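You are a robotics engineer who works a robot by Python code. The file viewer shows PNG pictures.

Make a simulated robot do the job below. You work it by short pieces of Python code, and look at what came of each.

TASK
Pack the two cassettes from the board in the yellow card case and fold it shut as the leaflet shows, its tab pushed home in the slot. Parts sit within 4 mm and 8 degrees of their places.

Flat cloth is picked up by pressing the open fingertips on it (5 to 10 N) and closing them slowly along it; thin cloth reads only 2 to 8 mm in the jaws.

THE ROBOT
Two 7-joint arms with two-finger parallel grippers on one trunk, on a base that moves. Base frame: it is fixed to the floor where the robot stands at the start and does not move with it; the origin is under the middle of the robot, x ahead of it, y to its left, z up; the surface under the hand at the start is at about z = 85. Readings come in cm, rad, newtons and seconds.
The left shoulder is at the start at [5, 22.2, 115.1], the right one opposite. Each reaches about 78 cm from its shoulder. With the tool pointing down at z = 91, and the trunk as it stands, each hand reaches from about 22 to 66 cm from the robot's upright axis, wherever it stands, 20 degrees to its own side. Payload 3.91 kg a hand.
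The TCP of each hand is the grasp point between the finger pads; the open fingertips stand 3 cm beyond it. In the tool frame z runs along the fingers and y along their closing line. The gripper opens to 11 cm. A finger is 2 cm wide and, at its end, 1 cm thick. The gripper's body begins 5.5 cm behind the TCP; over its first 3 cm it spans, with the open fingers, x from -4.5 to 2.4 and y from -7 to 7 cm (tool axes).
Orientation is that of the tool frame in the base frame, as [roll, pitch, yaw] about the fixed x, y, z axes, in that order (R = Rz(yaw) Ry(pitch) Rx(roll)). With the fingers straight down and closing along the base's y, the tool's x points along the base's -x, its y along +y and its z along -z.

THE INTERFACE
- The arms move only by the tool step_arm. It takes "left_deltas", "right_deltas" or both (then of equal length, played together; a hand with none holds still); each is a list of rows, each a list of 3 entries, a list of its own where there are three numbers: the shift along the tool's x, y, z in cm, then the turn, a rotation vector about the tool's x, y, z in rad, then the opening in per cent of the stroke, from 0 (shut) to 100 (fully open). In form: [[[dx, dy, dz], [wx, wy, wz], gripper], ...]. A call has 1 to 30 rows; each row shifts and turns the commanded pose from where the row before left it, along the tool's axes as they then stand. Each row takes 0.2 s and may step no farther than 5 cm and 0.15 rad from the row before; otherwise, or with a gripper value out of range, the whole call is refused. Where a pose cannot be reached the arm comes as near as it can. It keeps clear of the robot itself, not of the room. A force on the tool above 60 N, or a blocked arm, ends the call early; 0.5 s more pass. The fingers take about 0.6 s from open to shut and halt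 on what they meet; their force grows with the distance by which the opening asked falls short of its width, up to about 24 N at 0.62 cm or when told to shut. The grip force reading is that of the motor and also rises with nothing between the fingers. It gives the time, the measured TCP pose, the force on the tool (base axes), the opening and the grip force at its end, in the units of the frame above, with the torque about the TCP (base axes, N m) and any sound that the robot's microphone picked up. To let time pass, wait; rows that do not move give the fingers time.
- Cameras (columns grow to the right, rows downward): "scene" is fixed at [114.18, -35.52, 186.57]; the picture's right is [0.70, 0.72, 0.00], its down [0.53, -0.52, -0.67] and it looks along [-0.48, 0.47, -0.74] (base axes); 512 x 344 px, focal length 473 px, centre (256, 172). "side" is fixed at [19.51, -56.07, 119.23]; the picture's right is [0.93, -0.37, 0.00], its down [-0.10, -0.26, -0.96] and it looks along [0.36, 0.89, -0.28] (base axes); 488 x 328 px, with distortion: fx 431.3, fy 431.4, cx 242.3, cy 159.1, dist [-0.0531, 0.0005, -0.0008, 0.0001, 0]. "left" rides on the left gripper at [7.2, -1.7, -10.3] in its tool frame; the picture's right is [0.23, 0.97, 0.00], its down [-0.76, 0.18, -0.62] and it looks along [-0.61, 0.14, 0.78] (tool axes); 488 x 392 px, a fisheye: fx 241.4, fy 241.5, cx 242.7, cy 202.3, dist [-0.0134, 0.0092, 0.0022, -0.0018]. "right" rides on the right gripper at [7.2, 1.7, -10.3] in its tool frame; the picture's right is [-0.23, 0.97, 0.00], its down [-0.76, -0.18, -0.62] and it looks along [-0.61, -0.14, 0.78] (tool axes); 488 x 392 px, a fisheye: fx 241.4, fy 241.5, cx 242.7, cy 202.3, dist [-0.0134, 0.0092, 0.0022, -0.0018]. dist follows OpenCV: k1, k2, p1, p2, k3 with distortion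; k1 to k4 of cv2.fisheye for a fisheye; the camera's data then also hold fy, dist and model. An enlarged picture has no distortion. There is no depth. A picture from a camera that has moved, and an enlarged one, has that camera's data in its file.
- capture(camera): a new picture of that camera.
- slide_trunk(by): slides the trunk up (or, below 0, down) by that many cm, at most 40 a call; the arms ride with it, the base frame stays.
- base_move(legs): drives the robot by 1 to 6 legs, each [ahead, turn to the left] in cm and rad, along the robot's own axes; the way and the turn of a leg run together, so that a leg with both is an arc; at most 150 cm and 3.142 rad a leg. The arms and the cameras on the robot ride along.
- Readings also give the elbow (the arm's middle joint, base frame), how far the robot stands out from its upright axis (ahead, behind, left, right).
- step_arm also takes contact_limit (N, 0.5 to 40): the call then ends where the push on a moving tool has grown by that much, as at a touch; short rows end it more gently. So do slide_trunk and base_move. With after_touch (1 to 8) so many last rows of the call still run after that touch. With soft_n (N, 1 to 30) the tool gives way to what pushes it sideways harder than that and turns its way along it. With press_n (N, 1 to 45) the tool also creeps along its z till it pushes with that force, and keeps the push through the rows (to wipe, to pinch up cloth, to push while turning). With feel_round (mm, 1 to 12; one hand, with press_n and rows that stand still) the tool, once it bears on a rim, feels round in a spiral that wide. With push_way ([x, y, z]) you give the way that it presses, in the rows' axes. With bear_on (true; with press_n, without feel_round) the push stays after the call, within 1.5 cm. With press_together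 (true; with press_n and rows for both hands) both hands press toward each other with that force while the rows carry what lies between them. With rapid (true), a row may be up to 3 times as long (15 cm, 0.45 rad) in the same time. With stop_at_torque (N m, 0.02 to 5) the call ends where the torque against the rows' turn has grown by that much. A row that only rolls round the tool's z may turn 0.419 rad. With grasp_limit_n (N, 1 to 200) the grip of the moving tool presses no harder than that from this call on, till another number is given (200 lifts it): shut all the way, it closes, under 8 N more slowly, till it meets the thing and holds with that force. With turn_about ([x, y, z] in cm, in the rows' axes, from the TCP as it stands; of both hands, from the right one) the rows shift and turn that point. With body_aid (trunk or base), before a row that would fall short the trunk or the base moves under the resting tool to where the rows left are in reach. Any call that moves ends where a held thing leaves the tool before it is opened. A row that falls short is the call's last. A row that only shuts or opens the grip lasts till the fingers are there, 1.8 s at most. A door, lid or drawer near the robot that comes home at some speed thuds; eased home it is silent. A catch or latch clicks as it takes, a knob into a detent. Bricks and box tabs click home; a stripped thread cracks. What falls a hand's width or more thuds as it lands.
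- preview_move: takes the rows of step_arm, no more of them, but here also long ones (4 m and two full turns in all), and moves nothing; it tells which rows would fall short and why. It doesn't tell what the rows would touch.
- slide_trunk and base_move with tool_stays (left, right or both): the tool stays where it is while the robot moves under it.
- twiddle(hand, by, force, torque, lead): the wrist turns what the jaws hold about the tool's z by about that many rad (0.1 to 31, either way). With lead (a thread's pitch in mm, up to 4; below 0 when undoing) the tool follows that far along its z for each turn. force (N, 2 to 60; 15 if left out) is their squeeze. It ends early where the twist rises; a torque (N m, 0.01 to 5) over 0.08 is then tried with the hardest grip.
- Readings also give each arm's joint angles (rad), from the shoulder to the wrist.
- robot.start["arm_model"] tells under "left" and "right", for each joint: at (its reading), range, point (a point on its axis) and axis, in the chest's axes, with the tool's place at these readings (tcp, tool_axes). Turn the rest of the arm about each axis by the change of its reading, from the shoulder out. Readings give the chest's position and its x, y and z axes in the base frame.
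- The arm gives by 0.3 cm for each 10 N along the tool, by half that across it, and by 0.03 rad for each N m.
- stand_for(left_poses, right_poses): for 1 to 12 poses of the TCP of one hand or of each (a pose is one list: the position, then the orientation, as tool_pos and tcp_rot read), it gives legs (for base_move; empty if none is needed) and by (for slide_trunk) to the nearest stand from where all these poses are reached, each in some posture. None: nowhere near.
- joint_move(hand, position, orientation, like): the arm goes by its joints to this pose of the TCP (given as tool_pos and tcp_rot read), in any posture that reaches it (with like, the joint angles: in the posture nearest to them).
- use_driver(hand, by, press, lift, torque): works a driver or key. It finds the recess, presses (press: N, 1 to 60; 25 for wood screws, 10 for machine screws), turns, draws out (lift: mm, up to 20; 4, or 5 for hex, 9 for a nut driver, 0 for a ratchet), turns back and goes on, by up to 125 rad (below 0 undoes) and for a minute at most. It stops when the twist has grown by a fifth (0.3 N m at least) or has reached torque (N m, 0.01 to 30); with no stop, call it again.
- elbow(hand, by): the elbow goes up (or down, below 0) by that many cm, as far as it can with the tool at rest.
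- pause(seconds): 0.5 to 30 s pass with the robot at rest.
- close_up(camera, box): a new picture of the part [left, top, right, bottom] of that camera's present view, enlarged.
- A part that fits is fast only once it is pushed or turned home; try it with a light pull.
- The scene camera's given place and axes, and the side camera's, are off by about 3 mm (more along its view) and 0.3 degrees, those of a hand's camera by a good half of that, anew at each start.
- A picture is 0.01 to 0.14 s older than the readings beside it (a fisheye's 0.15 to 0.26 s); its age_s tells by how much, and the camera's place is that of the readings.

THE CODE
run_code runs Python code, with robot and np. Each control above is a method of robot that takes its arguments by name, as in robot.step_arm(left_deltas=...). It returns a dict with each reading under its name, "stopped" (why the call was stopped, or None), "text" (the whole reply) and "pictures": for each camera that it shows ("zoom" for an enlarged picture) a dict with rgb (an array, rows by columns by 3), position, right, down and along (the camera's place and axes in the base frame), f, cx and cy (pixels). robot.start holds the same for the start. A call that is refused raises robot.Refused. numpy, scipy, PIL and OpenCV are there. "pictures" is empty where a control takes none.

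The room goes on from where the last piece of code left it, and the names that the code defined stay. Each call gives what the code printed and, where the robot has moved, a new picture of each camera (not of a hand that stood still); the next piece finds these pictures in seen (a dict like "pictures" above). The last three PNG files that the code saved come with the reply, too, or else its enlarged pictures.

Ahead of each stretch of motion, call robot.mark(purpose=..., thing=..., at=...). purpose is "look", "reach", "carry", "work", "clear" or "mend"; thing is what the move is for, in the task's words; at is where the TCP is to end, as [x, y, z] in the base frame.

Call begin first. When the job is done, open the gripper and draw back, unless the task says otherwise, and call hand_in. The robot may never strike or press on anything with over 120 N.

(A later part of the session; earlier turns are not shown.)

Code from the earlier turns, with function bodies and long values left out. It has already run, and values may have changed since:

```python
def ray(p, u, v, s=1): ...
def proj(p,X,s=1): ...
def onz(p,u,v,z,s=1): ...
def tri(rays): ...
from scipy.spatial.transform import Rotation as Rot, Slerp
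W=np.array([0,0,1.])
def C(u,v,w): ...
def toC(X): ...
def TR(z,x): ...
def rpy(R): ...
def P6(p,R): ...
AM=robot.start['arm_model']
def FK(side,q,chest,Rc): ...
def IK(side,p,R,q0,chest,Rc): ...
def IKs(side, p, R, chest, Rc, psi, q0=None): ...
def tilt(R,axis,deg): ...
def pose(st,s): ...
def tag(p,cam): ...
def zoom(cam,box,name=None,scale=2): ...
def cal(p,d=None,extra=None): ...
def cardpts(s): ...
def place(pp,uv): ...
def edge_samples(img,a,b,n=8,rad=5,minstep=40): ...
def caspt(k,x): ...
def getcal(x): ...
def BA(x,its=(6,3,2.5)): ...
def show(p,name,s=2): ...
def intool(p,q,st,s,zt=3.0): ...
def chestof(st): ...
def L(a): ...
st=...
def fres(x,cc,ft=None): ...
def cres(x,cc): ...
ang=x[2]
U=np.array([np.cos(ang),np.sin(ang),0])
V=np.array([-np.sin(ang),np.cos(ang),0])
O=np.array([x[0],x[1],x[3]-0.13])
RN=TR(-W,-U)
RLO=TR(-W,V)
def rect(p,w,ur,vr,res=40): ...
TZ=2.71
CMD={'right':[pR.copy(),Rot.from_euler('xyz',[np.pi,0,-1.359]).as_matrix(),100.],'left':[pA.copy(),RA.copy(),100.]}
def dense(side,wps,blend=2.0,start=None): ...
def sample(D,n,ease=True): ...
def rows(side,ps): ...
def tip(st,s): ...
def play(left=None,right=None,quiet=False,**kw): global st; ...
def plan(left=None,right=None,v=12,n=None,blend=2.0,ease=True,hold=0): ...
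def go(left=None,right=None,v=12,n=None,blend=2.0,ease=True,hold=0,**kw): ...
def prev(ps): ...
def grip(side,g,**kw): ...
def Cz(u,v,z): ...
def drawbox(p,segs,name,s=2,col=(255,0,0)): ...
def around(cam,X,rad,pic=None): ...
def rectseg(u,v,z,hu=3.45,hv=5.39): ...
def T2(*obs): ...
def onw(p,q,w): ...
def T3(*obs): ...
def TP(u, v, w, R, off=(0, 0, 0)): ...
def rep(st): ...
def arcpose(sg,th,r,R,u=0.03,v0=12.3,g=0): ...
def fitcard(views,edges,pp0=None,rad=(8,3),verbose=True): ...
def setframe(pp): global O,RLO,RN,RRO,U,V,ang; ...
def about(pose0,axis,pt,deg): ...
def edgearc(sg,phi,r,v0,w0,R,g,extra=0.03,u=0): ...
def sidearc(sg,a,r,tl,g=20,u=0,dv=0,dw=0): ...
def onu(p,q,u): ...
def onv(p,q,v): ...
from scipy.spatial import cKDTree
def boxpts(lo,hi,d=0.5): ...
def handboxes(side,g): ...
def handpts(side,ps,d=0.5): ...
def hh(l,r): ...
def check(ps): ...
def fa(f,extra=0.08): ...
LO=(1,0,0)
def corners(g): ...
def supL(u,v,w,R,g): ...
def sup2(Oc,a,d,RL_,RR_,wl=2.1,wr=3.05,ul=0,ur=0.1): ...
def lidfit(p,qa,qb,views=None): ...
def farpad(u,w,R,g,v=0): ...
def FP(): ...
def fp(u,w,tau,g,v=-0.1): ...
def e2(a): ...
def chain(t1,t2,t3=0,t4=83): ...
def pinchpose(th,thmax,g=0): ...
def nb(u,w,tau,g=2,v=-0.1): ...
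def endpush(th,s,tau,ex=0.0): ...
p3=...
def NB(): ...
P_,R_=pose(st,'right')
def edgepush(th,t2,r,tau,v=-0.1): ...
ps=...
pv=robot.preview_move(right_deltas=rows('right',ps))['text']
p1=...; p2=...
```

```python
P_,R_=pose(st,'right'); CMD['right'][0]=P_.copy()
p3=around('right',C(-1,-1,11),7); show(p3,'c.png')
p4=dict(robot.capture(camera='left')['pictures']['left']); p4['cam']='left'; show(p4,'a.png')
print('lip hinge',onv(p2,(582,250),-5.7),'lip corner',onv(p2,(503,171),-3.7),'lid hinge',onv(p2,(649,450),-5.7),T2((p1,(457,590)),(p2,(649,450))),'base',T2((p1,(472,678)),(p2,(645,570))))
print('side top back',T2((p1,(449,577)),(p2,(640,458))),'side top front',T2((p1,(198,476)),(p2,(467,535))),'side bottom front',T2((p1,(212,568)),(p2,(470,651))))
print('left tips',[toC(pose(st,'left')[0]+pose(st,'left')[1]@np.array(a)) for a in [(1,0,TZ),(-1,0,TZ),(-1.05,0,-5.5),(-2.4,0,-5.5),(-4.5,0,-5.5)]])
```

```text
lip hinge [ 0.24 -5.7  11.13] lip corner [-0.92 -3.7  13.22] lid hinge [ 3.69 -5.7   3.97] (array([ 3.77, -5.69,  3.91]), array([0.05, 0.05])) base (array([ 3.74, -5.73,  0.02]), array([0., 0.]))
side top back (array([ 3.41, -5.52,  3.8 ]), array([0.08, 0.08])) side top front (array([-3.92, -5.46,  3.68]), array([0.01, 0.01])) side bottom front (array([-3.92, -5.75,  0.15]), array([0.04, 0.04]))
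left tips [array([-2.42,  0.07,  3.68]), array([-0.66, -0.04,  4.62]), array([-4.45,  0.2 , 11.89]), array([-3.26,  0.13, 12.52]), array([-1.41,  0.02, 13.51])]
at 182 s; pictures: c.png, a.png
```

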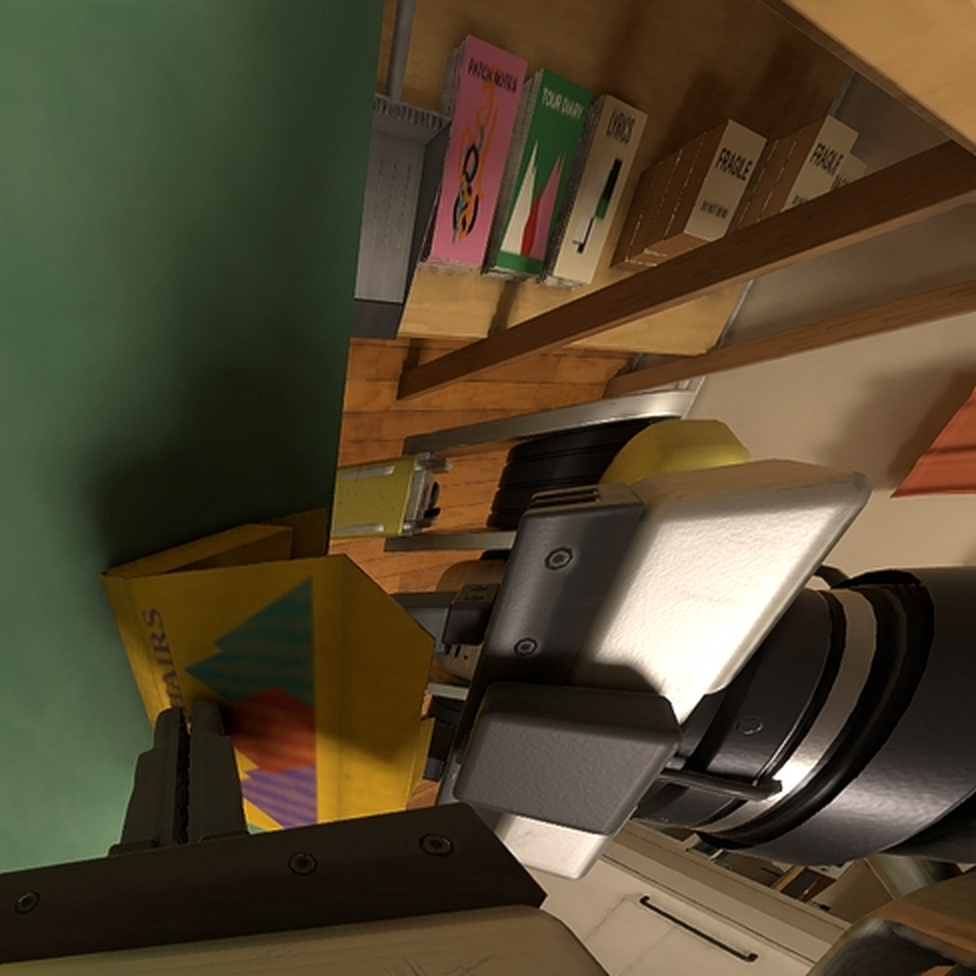

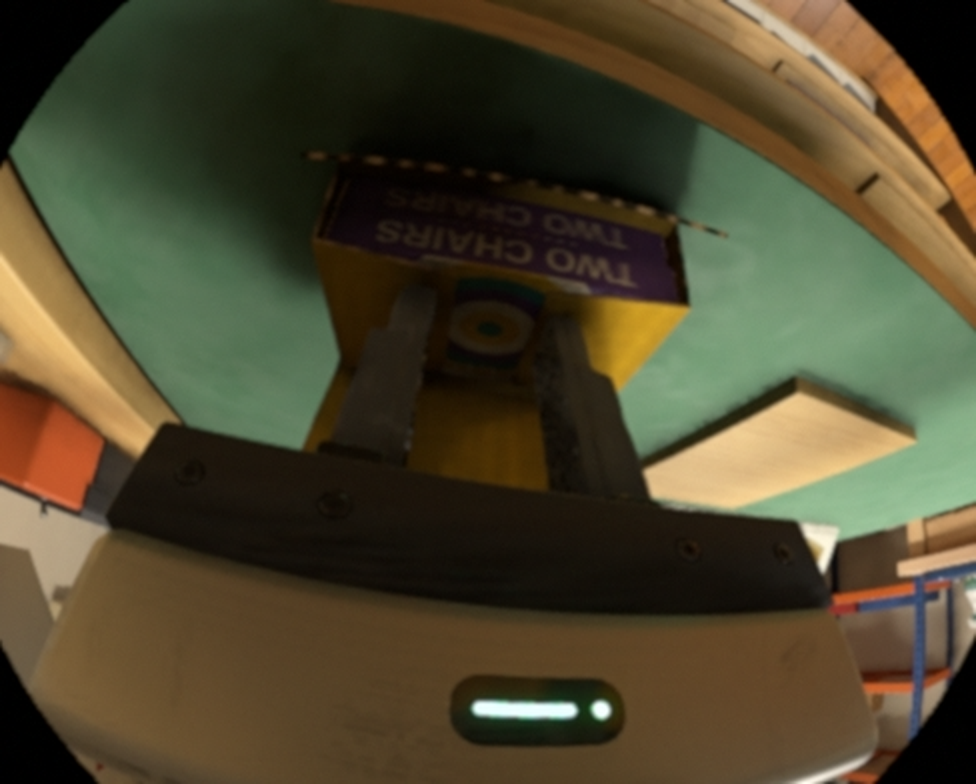

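```python
On=O-0.10*U; setframe([On[0],On[1],ang])
Pl,Rl=pose(st,'left'); print(toC(Pl+Rl@np.array([1,0,TZ])), Rot.from_matrix(Rl@CMD['left'][1].T).as_rotvec())
print(np.array(AM['left']['range']).T)
def lp(u,w,psi,g=31,v=0.0):
    R=tilt(RN,V,-psi); return [TP(u,v,w,R,LO),R,g]
for psi in (34,40,46,52):
    print(psi, robot.preview_move(left_deltas=rows('left',[lp(-2.3,3.9,psi),lp(-5.5,5.2,psi)]))['text'])
def lg(uc,v,w,g,a=45):
    R=tilt(RLO,U,-a); return [TP(uc,v,w,R),R,g]
ch,Rc_=chestof(st)
for nm,p in [('p28',lp(-2.3,3.9,28)),('p42',lp(-2.3,3.9,42)),('p42b',lp(-5.5,5.2,42)),('grip',lg(0,5,0.95,72)),('pre',lg(-1.3,8,2.5,100))]:
    for psi in (40,60,80,100):
        q,e,m,el=IKs('left',p[0],p[1],ch,Rc_,np.radians(psi),np.array(st['left_joint angles']))
        print(nm,psi,q.round(2),round(e,2),round(m,2),el.round(0))
```

```text
[-2.32  0.07  3.68] [-0.01 -0.01 -0.  ]
[[-1.15 -0.4  -2.57  0.03 -2.86 -2.01 -3.  ]
 [ 2.97  2.57  2.57  2.51  2.86  2.01  3.  ]]
34 every row is in reach
40 every row is in reach
46 every row is in reach
52 every row is in reach
p28 40 [ 0.77 -0.07 -1.21  1.98  0.27 -2.21  1.5 ] 0.0 -0.2 [35. 24. 94.]
p28 60 [ 1.05  0.01 -1.4   1.98  0.63 -2.08  1.82] 0.0 -0.07 [ 39.  27. 100.]
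p28 80 [ 1.33  0.02 -1.61  1.98  0.91 -1.88  2.05] 0.0 0.13 [ 42.  28. 108.]
p28 100 [ 1.62 -0.02 -1.81  1.98  1.12 -1.62  2.21] 0.0 0.38 [ 43.  27. 116.]
p42 40 [ 0.71 -0.08 -1.36  2.03 -0.07 -2.21  1.45] 0.0 -0.2 [33. 23. 93.]
p42 60 [ 0.99 -0.04 -1.53  2.03  0.32 -2.17  1.82] 0.0 -0.16 [38. 25. 99.]
p42 80 [ 1.29 -0.06 -1.71  2.03  0.65 -2.03  2.12] 0.0 -0.02 [ 42.  25. 106.]
p42 100 [ 1.57 -0.12 -1.88  2.03  0.91 -1.82  2.35] 0.0 0.19 [ 43.  24. 114.]
p42b 40 [ 0.71 -0.14 -1.41  2.07 -0.08 -2.32  1.5 ] 0.0 -0.31 [33. 21. 93.]
p42b 60 [ 1.01 -0.11 -1.56  2.07  0.37 -2.27  1.9 ] 0.0 -0.27 [39. 23. 99.]
p42b 80 [ 1.3  -0.13 -1.71  2.07  0.73 -2.11  2.22] 0.0 -0.11 [ 42.  23. 107.]
p42b 100 [ 1.6  -0.19 -1.85  2.07  0.99 -1.88  2.44] 0.0 0.12 [ 43.  22. 115.]
grip 40 [ 0.35  0.52 -0.66  2.15  1.05 -1.3  -0.44] 0.0 0.37 [21. 39. 91.]
grip 60 [ 0.63  0.73 -1.    2.15  1.14 -1.03 -0.29] 0.0 0.37 [24. 45. 97.]
grip 80 [ 1.03  0.83 -1.46  2.15  1.2  -0.74 -0.13] 0.0 0.37 [ 28.  48. 104.]
grip 100 [ 1.47  0.79 -1.96  2.15  1.19 -0.45  0.07] 0.0 0.37 [ 31.  47. 112.]
pre 40 [ 0.27  0.58 -0.54  2.26  1.1  -1.37 -0.46] 0.0 0.26 [19. 41. 91.]
pre 60 [ 0.53  0.81 -0.87  2.26  1.19 -1.08 -0.31] 0.0 0.26 [21. 46. 97.]
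pre 80 [-2.17  2.19  1.77  2.26  1.25 -0.78 -0.18] 0.0 -1.02 [ 25.  49. 104.]
pre 100 [ 1.5   0.92 -1.96  2.26  1.24 -0.47 -0.  ] 0.0 0.26 [ 28.  50. 113.]
at 182 s; pictures: scene, side
```

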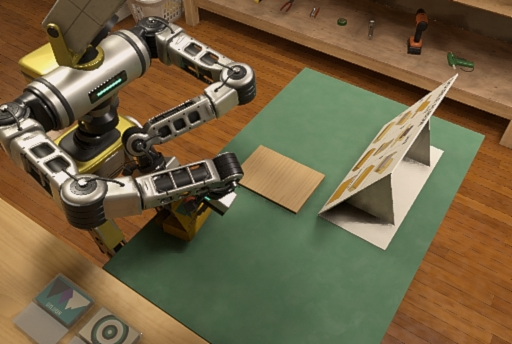

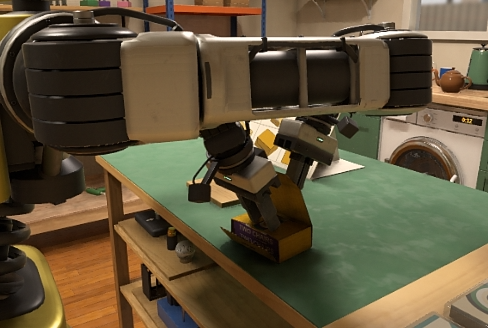

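```python
sc=dict(robot.capture(camera='scene')['pictures']['scene']); sc['cam']='scene'
print('board',[toC(onz(cal(sc),*q,O[2]+1.2,1)).round(1) for q in [(236,170),(260,145),(325,176),(297,211)]])
def panel(p0,p1,h0,h1,d=0.25):
    out=[]; n=max(2,int(np.linalg.norm(p1-p0)/d)+1)
    for t in np.linspace(0,1,n):
        p=p0+(p1-p0)*t; h=h0+(h1-h0)*t
        for v in np.linspace(-h,h,int(2*h/d)+2): out.append(C(p[0],v,p[1]))
    return np.array(out)
def lidpts(slope,al=0):
    h2=np.array([3.85,4.0]); a=180-slope; h3=h2+8.15*e2(a); h4=h3+2.2*e2(a+al); h5=h4+0.9*e2(a+al+85)
    return np.concatenate([panel(h2,h3,5.7,5.7),panel(h3,h4,5.7,3.7),panel(h4,h5,1.5,1.1)])
def frontpts(a=52): return panel(np.array([-3.96,0.07]),np.array([-3.96,0.07])+3.75*e2(180-a),5.7,5.7)
def rl(slope,tau,r=3.2):
    p=np.array([3.85,4.0])+r*e2(180-slope)+0.07*e2(90-slope); return nb(p[0],p[1],tau,2,-0.2)
CMD['left'][0]=pose(st,'left')[0]-0.3*W
NB()
pl1=[lp(-2.32,w,psi,31,0.05) for w,psi in [(3.5,29.5),(3.6,33),(3.68,37.5),(3.75,42),(3.8,45),(3.9,46)]]+[lp(-2.35,4.3,46,31,0.05),lp(-2.5,4.8,46,31,0.05)]
pr1=[rl(s,t) for s,t in [(62.5,25),(58,25),(52,25),(46,25),(41,24.5),(38,24),(37,24),(37,24)]]
Rg=lg(0,5,1,100)[1]; Rp=tilt(RN,V,-46); SL=Slerp([0,1],Rot.from_matrix([Rp,Rg]))
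def lw(f,u,v,w,g):   # pose by the centre of the tip of the finger that becomes the front finger
    R=SL(f).as_matrix(); return [TP(u,v,w,R,(0,-(g*0.055+0.5),0)),R,g]
sav=CMD['left']; CMD['left']=pl1[-1]
pre=lg(-1.25,7.6,2.2,100)
pl2=plan(left=[lp(-4.2,5.3,46,31,0.05),lw(0.12,-7.3,-1.0,6.2,33),lw(0.45,-8.6,4.0,6.0,55),lw(0.8,-8.0,8.0,4.2,88),pre],v=14,blend=[1.0,3,4,4])['left']
CMD['left']=sav
n=len(pl2); print(n)
sl_=np.interp(np.arange(1,n+1),[0,1,2,3,4,5,6,7,8,n],[37,36.5,34.5,31,26,21,18,16.5,16,16])
pr2=[rl(s,np.interp(s,[16,37],[9,24])) for s in sl_]
PS={'left':pl1+pl2,'right':pr1+pr2}; SLP=[62.5,58,52,46,41,38,37,37]+list(sl_)
print('lid-left',np.array([cKDTree(handpts('left',l,0.25)).query(lidpts(s))[0].min() for l,s in zip(PS['left'],SLP)]).round(1))
print('front-left',np.array([cKDTree(handpts('left',l,0.25)).query(frontpts())[0].min() for l in PS['left']]).round(1))
check(PS); prev(PS)
print('front finger',[toC(l[0]+l[1]@np.array([0,-(l[2]*.055+.5),TZ])).round(1).tolist() for l in pl2])
print('back finger',[toC(l[0]+l[1]@np.array([0,(l[2]*.055+.5),TZ])).round(1).tolist() for l in pl2])
```

```text
board [array([ 3.7, 20.3,  1.2]), array([ 5.6, 32.4,  1.2]), array([27.4, 29.1,  1.2]), array([25. , 14.3,  1.2])]
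near back edge [ 2.54 -0.23  6.85] tau 25.3 out 0.2 F R [-0.1 -0.7  0.3] F L [-1.5 -0.1  7.7] cmd err [0. 0. 0.]
17
lid-left [0.5 0.9 1.4 1.5 1.  0.7 0.5 0.4 0.5 0.5 0.3 0.4 0.2 0.4 1.  1.3 1.5 2.  2.6 3.3 3.7 3.2 2.4 1.8 1.7]
front-left [3.4 3.5 3.5 3.4 3.3 3.3 3.6 3.9 3.6 3.  2.4 2.4 2.4 2.4 2.8 3.1 3.  2.6 2.5 2.4 2.3 1.9 1.6 1.4 1.3]
hand gap [3.8 3.6 3.2 2.8 2.6 2.4 2.4 2.5 3.2 4.2 5.3 6.4 7.1 7.2 7.5 7.9 8.3 8.6 8.9 8.7 8.3 7.6 6.9 6.4 6.2]
left lowest [3.5 3.6 3.7 3.8 3.8 3.9 4.3 4.8 5.  5.3 5.4 5.4 5.4 5.4 5.4 5.2 5.  4.6 4.2 3.7 3.2 2.6 2.1 1.7 1.5]
right lowest [5.9 5.8 5.6 5.4 5.2 5.1 5.1 5.1 5.1 5.  5.  4.8 4.7 4.7 4.6 4.6 4.6 4.6 4.6 4.6 4.6 4.6 4.6 4.6 4.6]
preview: left hand would fall short: row 16, 17, 18, 19, 20, 21, 22 (row 16: joint 4 at its end (1 is at the shoulder); short by 1.5 cm and 0.122 rad; another posture of the arm reaches the last pose; with body_aid the robot looks for a place from which the rows are in reach)
front finger [[-2.5, -2.2, 5.7], [-3.6, -2.1, 6.0], [-4.9, -1.7, 6.1], [-6.3, -1.2, 6.1], [-7.2, -0.4, 6.2], [-7.6, 0.6, 6.1], [-7.9, 1.8, 6.1], [-8.2, 3.1, 6.0], [-8.4, 4.2, 5.7], [-8.3, 5.1, 5.3], [-8.2, 6.1, 4.9], [-8.1, 7.0, 4.4], [-7.9, 7.6, 3.9], [-7.7, 7.7, 3.3], [-7.5, 7.7, 2.8], [-7.4, 7.6, 2.4], [-7.3, 7.6, 2.2]]
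back finger [[-2.5, 2.3, 5.7], [-3.5, 2.3, 6.0], [-4.6, 2.7, 6.1], [-5.6, 3.3, 6.2], [-6.0, 4.4, 6.2], [-5.6, 5.8, 6.1], [-5.0, 7.2, 6.1], [-4.2, 8.5, 6.0], [-3.1, 9.6, 5.7], [-1.7, 10.3, 5.4], [-0.2, 10.8, 4.9], [1.2, 10.9, 4.5], [2.4, 10.5, 3.9], [3.3, 9.7, 3.3], [4.0, 8.8, 2.8], [4.5, 8.1, 2.4], [4.7, 7.6, 2.2]]
at 182 s; pictures: scene, side
```

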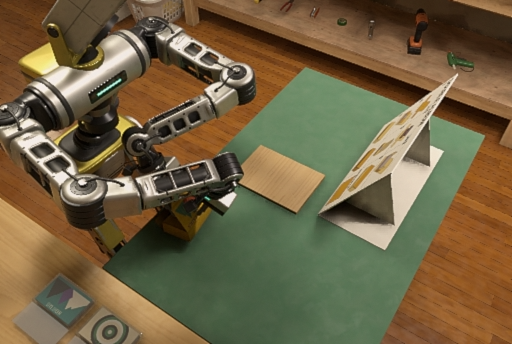

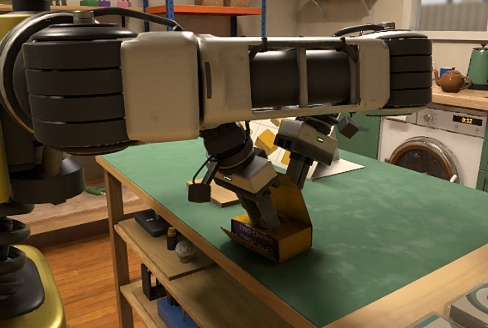

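```python
robot.mark(purpose='work',thing='lid of the card case',at=L(pr1[-1][0]))
play(left=pl1[:6],right=pr1[:6],quiet=True); NB()
print(toC(pose(st,'left')[0]+pose(st,'left')[1]@np.array([1,0,TZ])))
p2=around('side',C(0,0,6),12); show(p2,'b.png')
p1=around('scene',C(0,0,5),11); show(p1,'a.png')
p4=around('left',C(-1,0,4),8); show(p4,'c.png')
```

```text
near back edge [ 1.32 -0.13  5.92] tau 24.7 out 0.0 F R [0.8 0.5 1. ] F L [0.5 0.6 1.1] cmd err [-0.02  0.07 -0.14]
[-2.41  0.09  3.6 ]
at 184 s; pictures: scene, right, left, side, b.png, a.png, c.png
```

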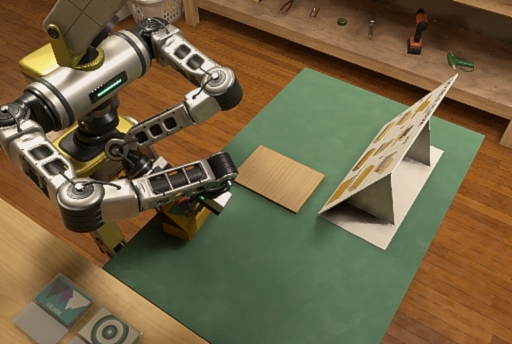

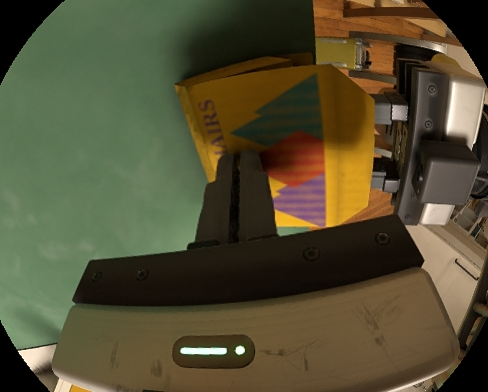

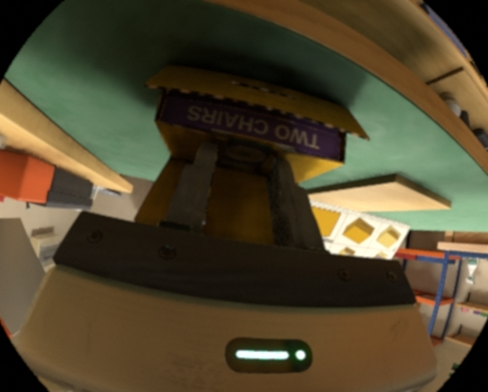

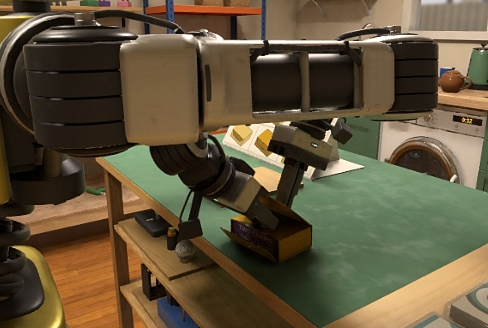

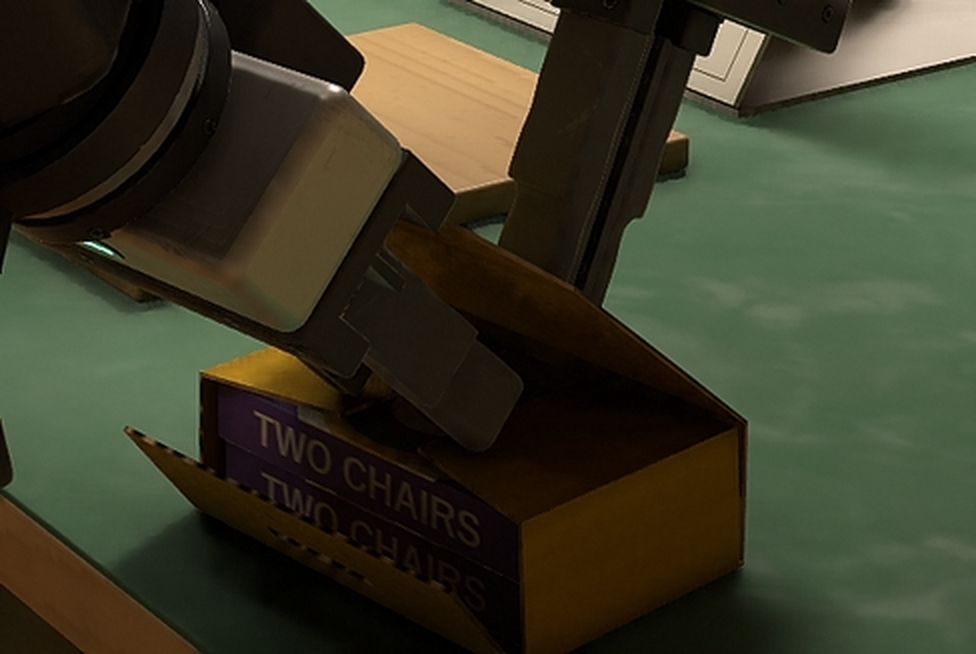

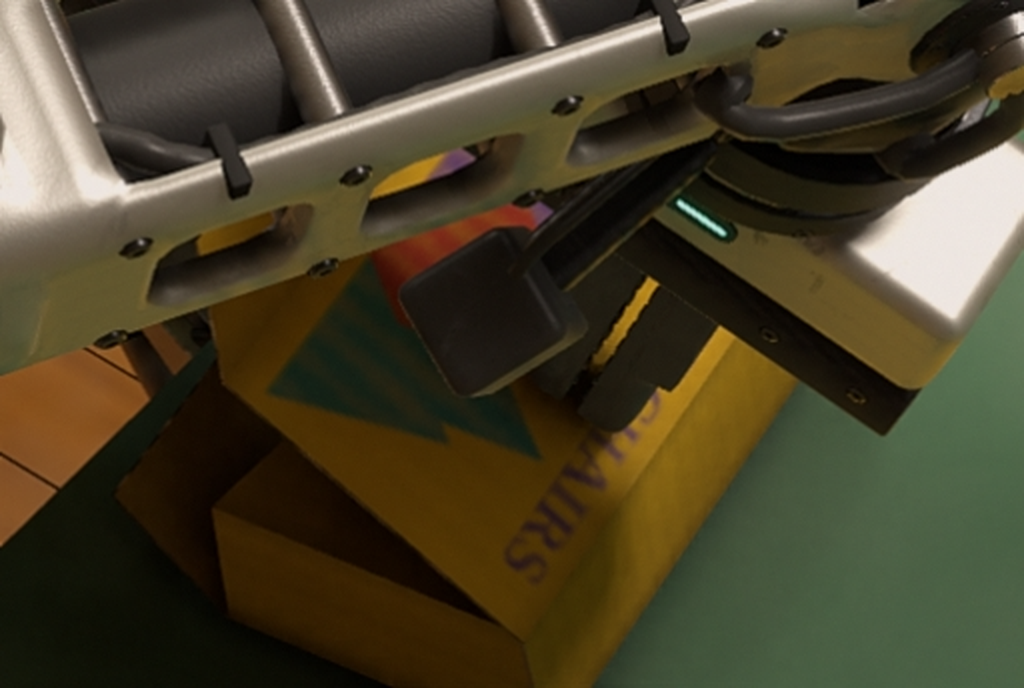

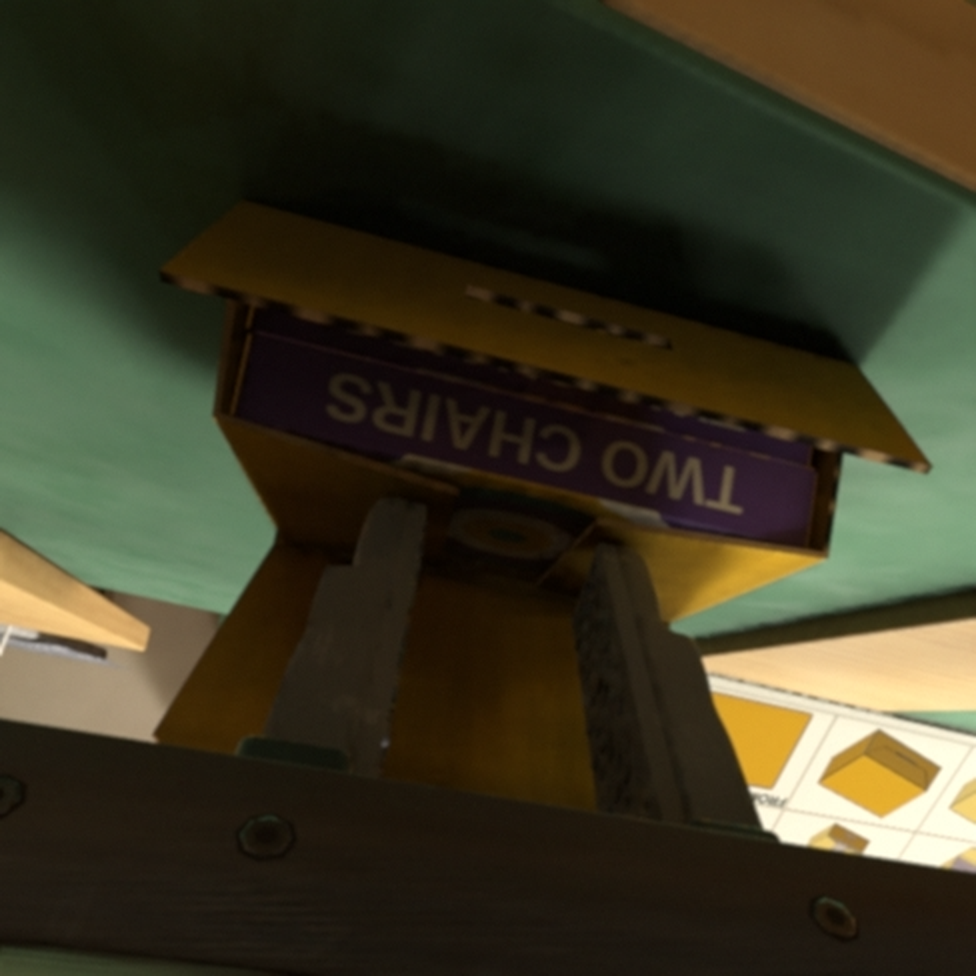

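```python
print('lip hinge',T2((p1,(221,382)),(p2,(574,287))),'lid hinge',T2((p1,(523,642)),(p2,(746,423))))
CMD['left'][0]=CMD['left'][0]-0.22*W-0.05*U
def RLx(psi,yaw,a): return tilt(tilt(tilt(RN,W,-yaw),V,-psi),U,-a)
def lw(o,u,v,w,g):
    R=RLx(*o); return [TP(u,v,w,R,(0,-(g*0.055+0.5),0)),R,g]
pl1=[lp(-2.38,4.0,46,31,0.05),lp(-2.42,4.4,46,31,0.05),lp(-2.55,4.8,46,31,0.05)]; pr1=[rl(38,24)]*3
sav=CMD['left']; CMD['left']=pl1[-1]
pre=lg(-1.25,7.6,2.2,100)
pl2=plan(left=[lp(-4.2,5.25,45,31,0.05),lw((36,3,1),-7.5,-1.3,6.0,33),lw((13,30,12),-8.7,3.6,5.9,52),lw((1,70,33),-8.0,8.0,4.2,88),pre],v=15,blend=[1.0,3,4,4])['left']
CMD['left']=sav
n=len(pl2); print(n)
sl_=np.interp(np.arange(1,n+1),[0,1,2,3,4,5,6,7,8,9,10,n],[38,37.5,36.5,34.5,31.5,28,24.5,21,18.5,17,16.5,16.5])
pr2=[rl(s,np.interp(s,[16,38],[9,24])) for s in sl_]
PS={'left':pl1+pl2,'right':pr1+pr2}; SLP=[38,38,38]+list(sl_)
print('lid-left',np.array([cKDTree(handpts('left',l,0.25)).query(lidpts(s-1.5))[0].min() for l,s in zip(PS['left'],SLP)]).round(1))
print('front-left',np.array([cKDTree(handpts('left',l,0.25)).query(frontpts())[0].min() for l in PS['left']]).round(1))
check(PS); prev(PS)
ch,Rc_=chestof(st); q=np.array(st['left_joint angles']); out=[]
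for l in PS['left']:
    q,e,m,el=IKs('left',l[0],l[1],ch,Rc_,np.radians(95),q); out.append(round(q[3],2))
print('j4',np.array(out))
```

```text
lip hinge (array([-2.58, -5.72,  9.11]), array([0.05, 0.05])) lid hinge (array([ 3.81, -5.68,  3.83]), array([0., 0.]))
20
lid-left [0.5 0.4 0.3 0.4 0.5 0.5 0.9 1.2 1.  0.8 1.1 1.4 1.4 1.6 2.  2.6 3.1 3.5 3.6 2.9 2.3 1.9 1.7]
front-left [3.4 3.7 3.9 3.6 3.  2.4 2.4 2.8 2.7 2.6 3.  3.2 3.1 2.8 2.5 2.2 2.2 2.1 1.9 1.6 1.4 1.3 1.3]
hand gap [2.5 2.5 2.6 3.2 4.1 5.3 6.5 6.9 6.1 5.2 4.6 4.3 4.5 4.9 5.5 6.1 6.3 6.5 6.5 6.4 6.3 6.2 6.2]
left lowest [4.  4.4 4.8 5.  5.2 5.3 5.3 5.4 5.4 5.3 5.2 5.  4.5 3.9 3.3 2.7 2.2 1.8 1.6 1.5 1.5 1.5 1.5]
right lowest [5.1 5.1 5.1 5.1 5.1 5.1 5.  4.9 4.8 4.7 4.7 4.6 4.6 4.6 4.6 4.6 4.6 4.6 4.6 4.6 4.6 4.6 4.6]
preview: every row is in reach
j4 [2.04 2.04 2.05 2.06 2.07 2.1  2.13 2.19 2.25 2.31 2.36 2.4  2.42 2.44 2.44 2.43 2.4  2.36 2.33 2.31 2.28 2.26 2.25]
at 184 s; pictures: scene, side
```

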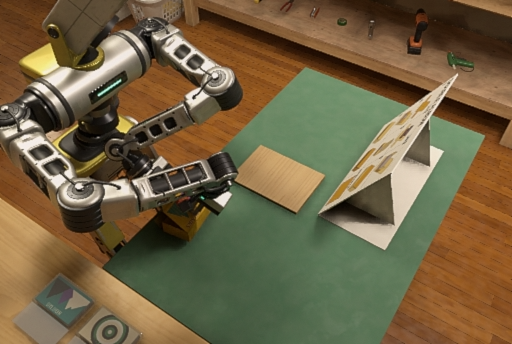

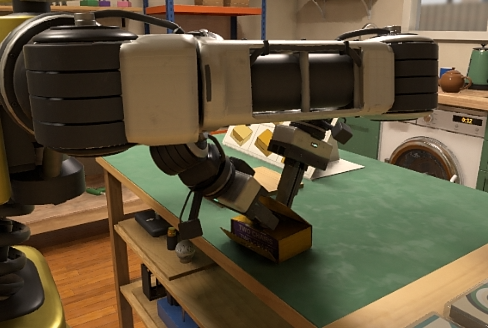

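```python
robot.mark(purpose='reach',thing='front wall of the card case',at=L(lg(-1.2,4.9,1.0,100)[0]))
play(**PS,quiet=True); NB(); print([l for l in st['text'].split('\n') if 'reach' in l or 'sound' in l])
def LG():
    P_,R_=pose(st,'left'); g=st['left_finger_gap']
    print('L pads',toC(P_+R_@np.array([0,-g/2,TZ])),toC(P_+R_@np.array([0,g/2,TZ])),'gap',g,st['left_finger_force'],'err',np.round(toC(P_)-toC(CMD['left'][0]),2),np.degrees(Rot.from_matrix(R_@CMD['left'][1].T).as_rotvec()).round(1))
LG()
p2=around('side',C(0,0,4),12); show(p2,'b.png')
p1=around('scene',C(0,0,4),12); show(p1,'a.png')
p4=around('left',C(-1,5,2.5),9); show(p4,'c.png')
```

```text
near back edge [ 0.72 -0.07  5.02] tau 9.7 out 0.3 F R [0.4 0.3 2. ] F L [-0.3 -0.2  1.1] cmd err [-0.06  0.11  0.03]
[]
L pads [-6.71  7.41  2.13] [4.15 7.38 2.24] gap 10.86 0.1 err [-0.04 -0.18 -0.03] [-0.3 -0.7 -0.2]
at 189 s; pictures: scene, right, left, side, b.png, a.png, c.png
```

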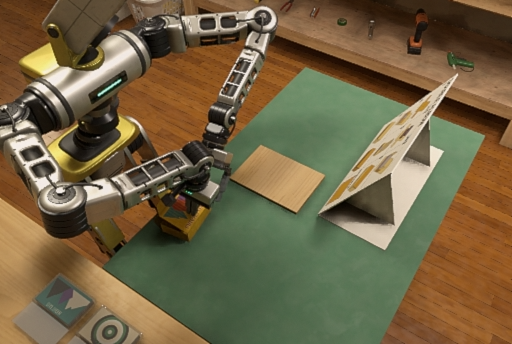

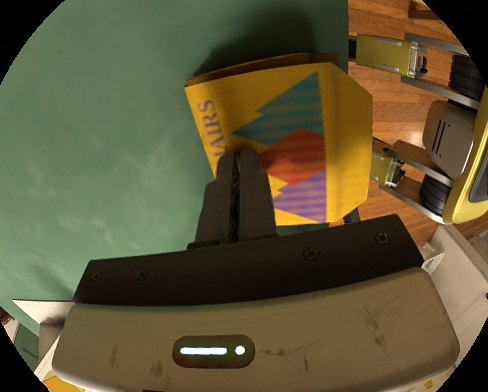

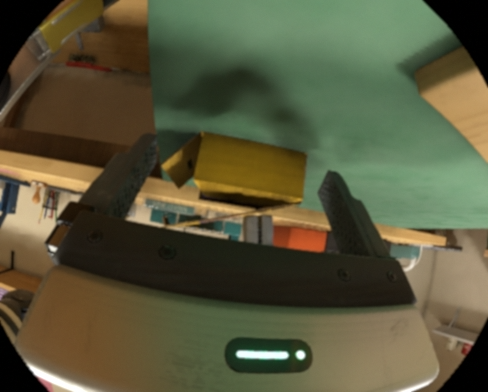

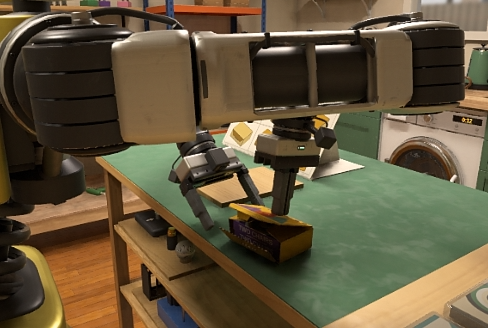

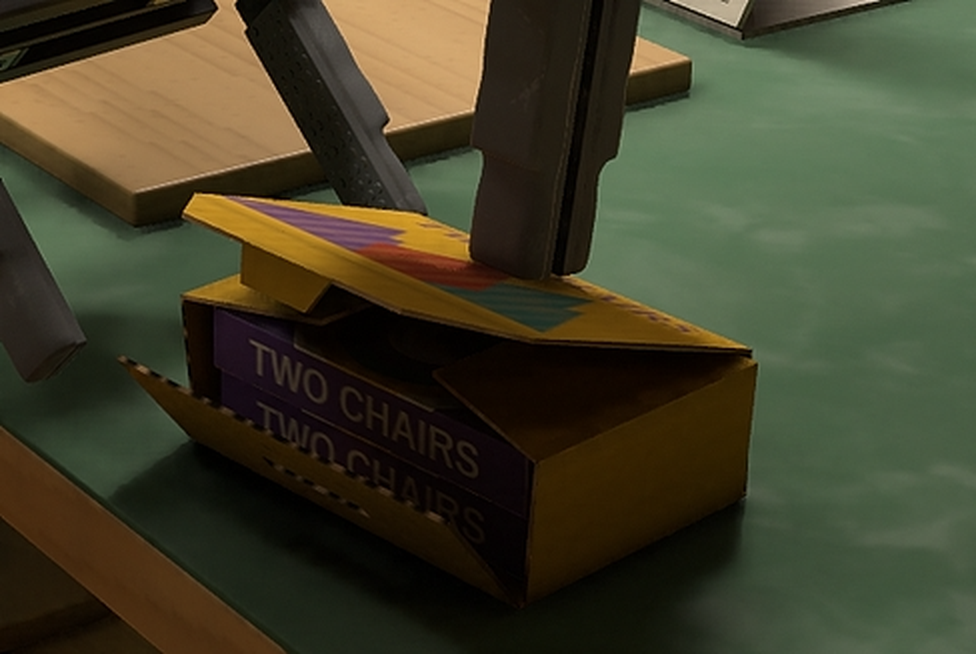

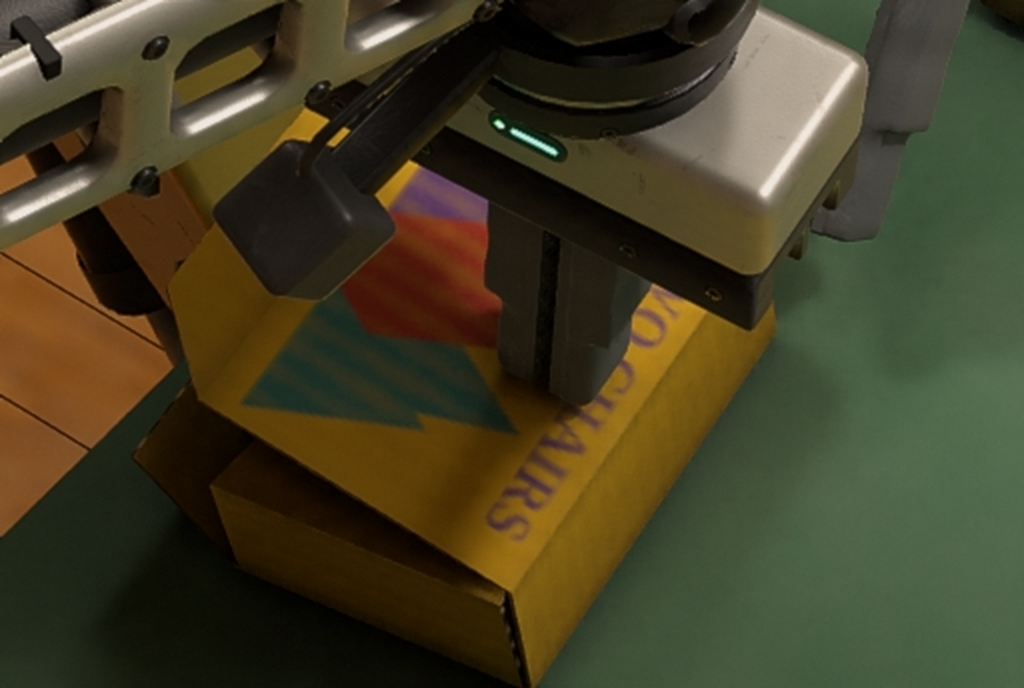

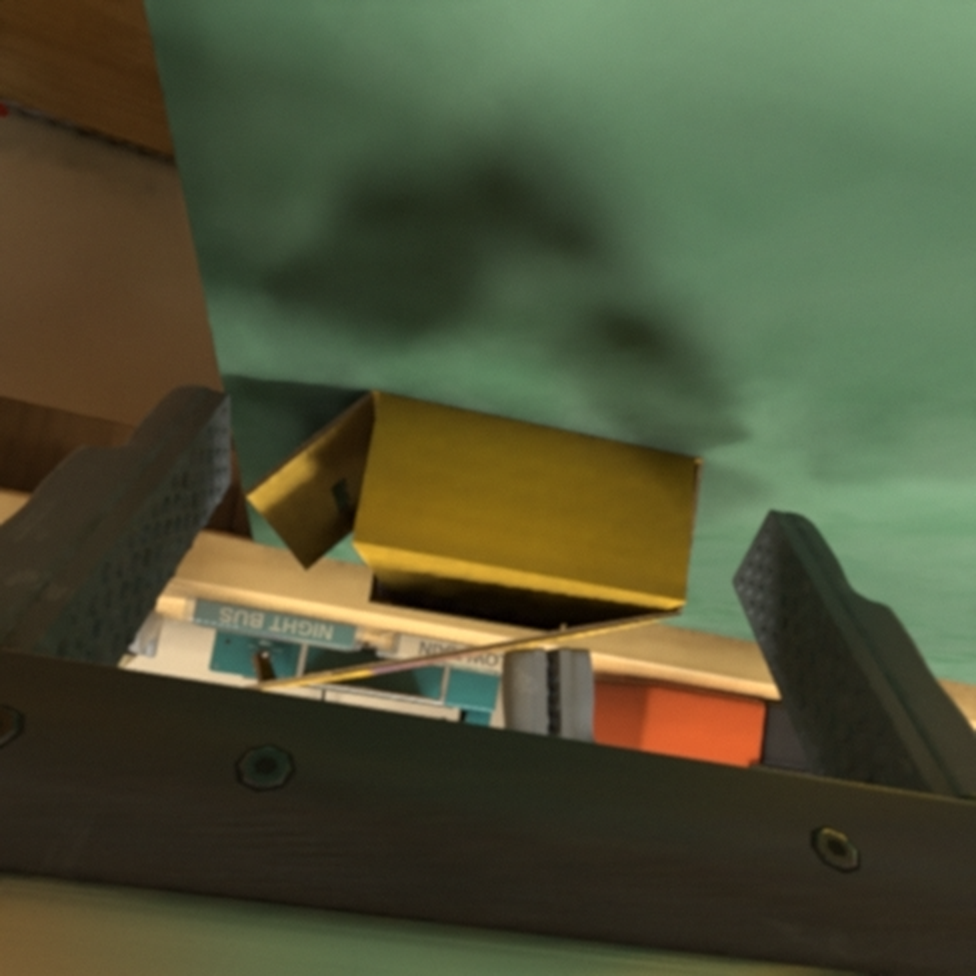

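```python
print('R side top front',T2((p1,(211,486)),(p2,(536,462))),'bottom front',T2((p1,(238,564)),(p2,(525,603))))
print('R side top back',T2((p1,(499,603)),(p2,(755,362))),'lid hinge R',T2((p1,(508,591)),(p2,(751,351))),'lip hinge R',T2((p1,(199,399)),(p2,(533,339))),'lip corner R',T2((p1,(168,293)),(p2,(386,304))))
print('front tip R',T2((p1,(135,457)),(p2,(443,518)),(p4,(306,568))))
print('front tip L',T2((p2,(119,358)),(p4,(247,497))),'L side top front',T2((p2,(182,296)),(p4,(353,543))),'L bottom front',T2((p2,(193,441)),(p4,(374,391))))
print('L bottom back',T2((p1,(775,338)),(p4,(700,458))),'L lid hinge',onv(p4,(684,609),5.7), T2((p2,(420,214)),(p4,(684,611))))
print('L front pad corners',T2((p2,(87,342)),(p4,(230,484))),T2((p2,(48,378)),(p4,(226,393))))
p2=around('side',C(-4.5,0,4),6.5); show(p2,'b.png')
p1=around('scene',C(2.5,-5,2.5),4.5); show(p1,'a.png')
p4=around('left',C(-4,3,5),5); show(p4,'c.png')
```

```text
R side top front (array([-4.04, -6.08,  3.65]), array([0.03, 0.03])) bottom front (array([-4.09, -5.84,  0.12]), array([0.03, 0.03]))
R side top back (array([ 3.57, -6.07,  3.69]), array([0., 0.])) lid hinge R (array([ 3.67, -5.82,  3.88]), array([0.02, 0.02])) lip hinge R (array([-4.02, -5.82,  6.56]), array([0.01, 0.01])) lip corner R (array([-6.16, -3.66,  7.12]), array([0.24, 0.24]))
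front tip R (array([-6.51, -5.65,  2.86]), array([0.09, 0.13, 0.07]))
front tip L (array([-6.58,  5.52,  2.92]), array([0.02, 0.02])) L side top front (array([-4.08,  6.08,  3.63]), array([0.03, 0.03])) L bottom front (array([-4.28,  5.46, -0.08]), array([0.03, 0.03]))
L bottom back (array([ 3.77,  5.5 , -0.15]), array([0.05, 0.05])) L lid hinge [3.72 5.7  3.67] (array([3.82, 5.56, 3.77]), array([0.08, 0.08]))
L front pad corners (array([-6.68,  6.67,  2.97]), array([0.03, 0.03])) (array([-6.77,  8.09,  1.56]), array([0.02, 0.02]))
at 189 s; pictures: b.png, a.png, c.png
```

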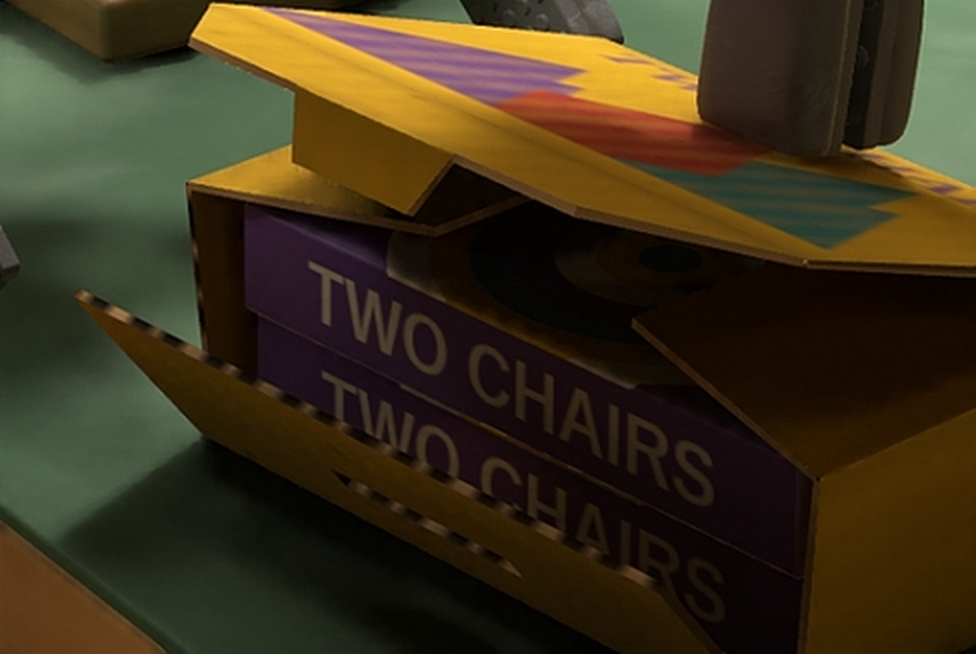

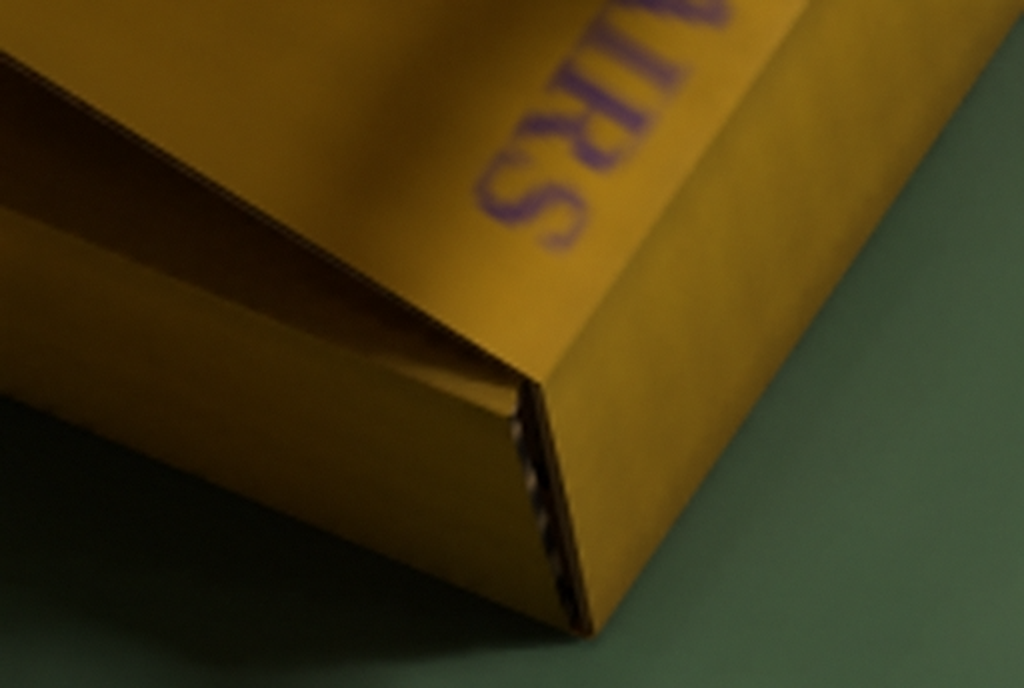

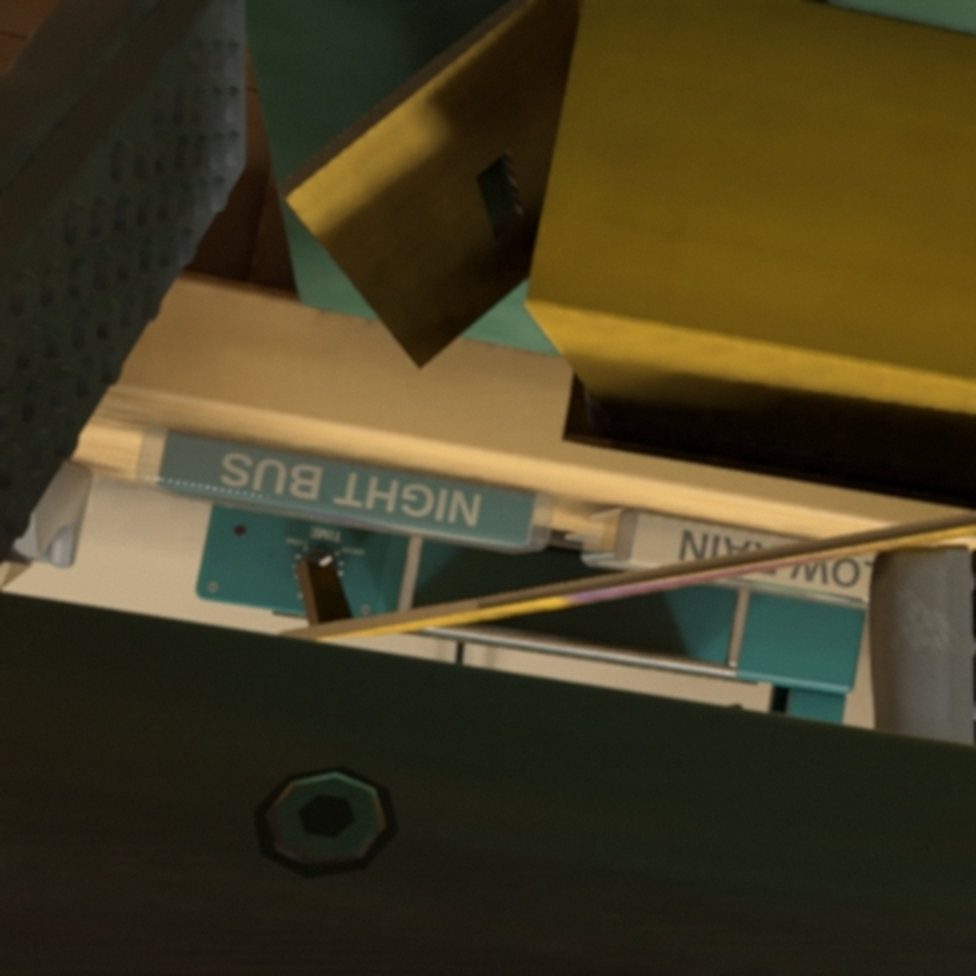

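```python
a1,b1=onv(p2,(455,160),-1.57),onv(p2,(413,214),-1.17); a2,b2=onv(p2,(295,92),1.43),onv(p2,(293,163),1.03)
d=(b1+b2-a1-a2)/2; print('tab',a1,b1,a2,b2,'abs',np.degrees(np.arctan2(d[2],d[0]))%360,'lid',np.degrees(np.arctan2(6.56-3.88,-4.02-3.67)))
P_,R_=pose(st,'left'); CMD['left'][0]=P_.copy(); CMD['left'][1]=Slerp([0,1],Rot.from_matrix([CMD['left'][1],R_]))(0.7).as_matrix()
ps=[lg(-1.33,7.15,1.9,100),lg(-1.36,6.6,1.4,100),lg(-1.36,6.0,1.05,100),lg(-1.36,5.55,0.92,100),lg(-1.36,5.3,0.88,100)]
prev({'left':ps})
play(left=ps,quiet=True); NB(); LG()
p2=around('side',C(-2,2,3),10); show(p2,'b.png')
p4=around('left',C(-1.3,5.5,2),8); show(p4,'c.png')
```

```text
tab [-6.07 -1.57  7.11] [-6.42 -1.17  6.33] [-6.13  1.43  7.11] [-6.52  1.03  6.35] abs 244.2033007944733 lid 160.78632154555538
preview: every row is in reach
near back edge [ 0.71 -0.07  5.02] tau 9.7 out 0.3 F R [1.  0.5 0.8] F L [ 0.3  0.3 -0.4] cmd err [-0.06  0.11  0.03]
L pads [-6.68  5.39  0.97] [4.18 5.36 1.02] gap 10.86 0.0 err [0.11 0.08 0.12] [ 0.1 -0.3 -0.2]
at 190 s; pictures: scene, left, side, b.png, c.png
```

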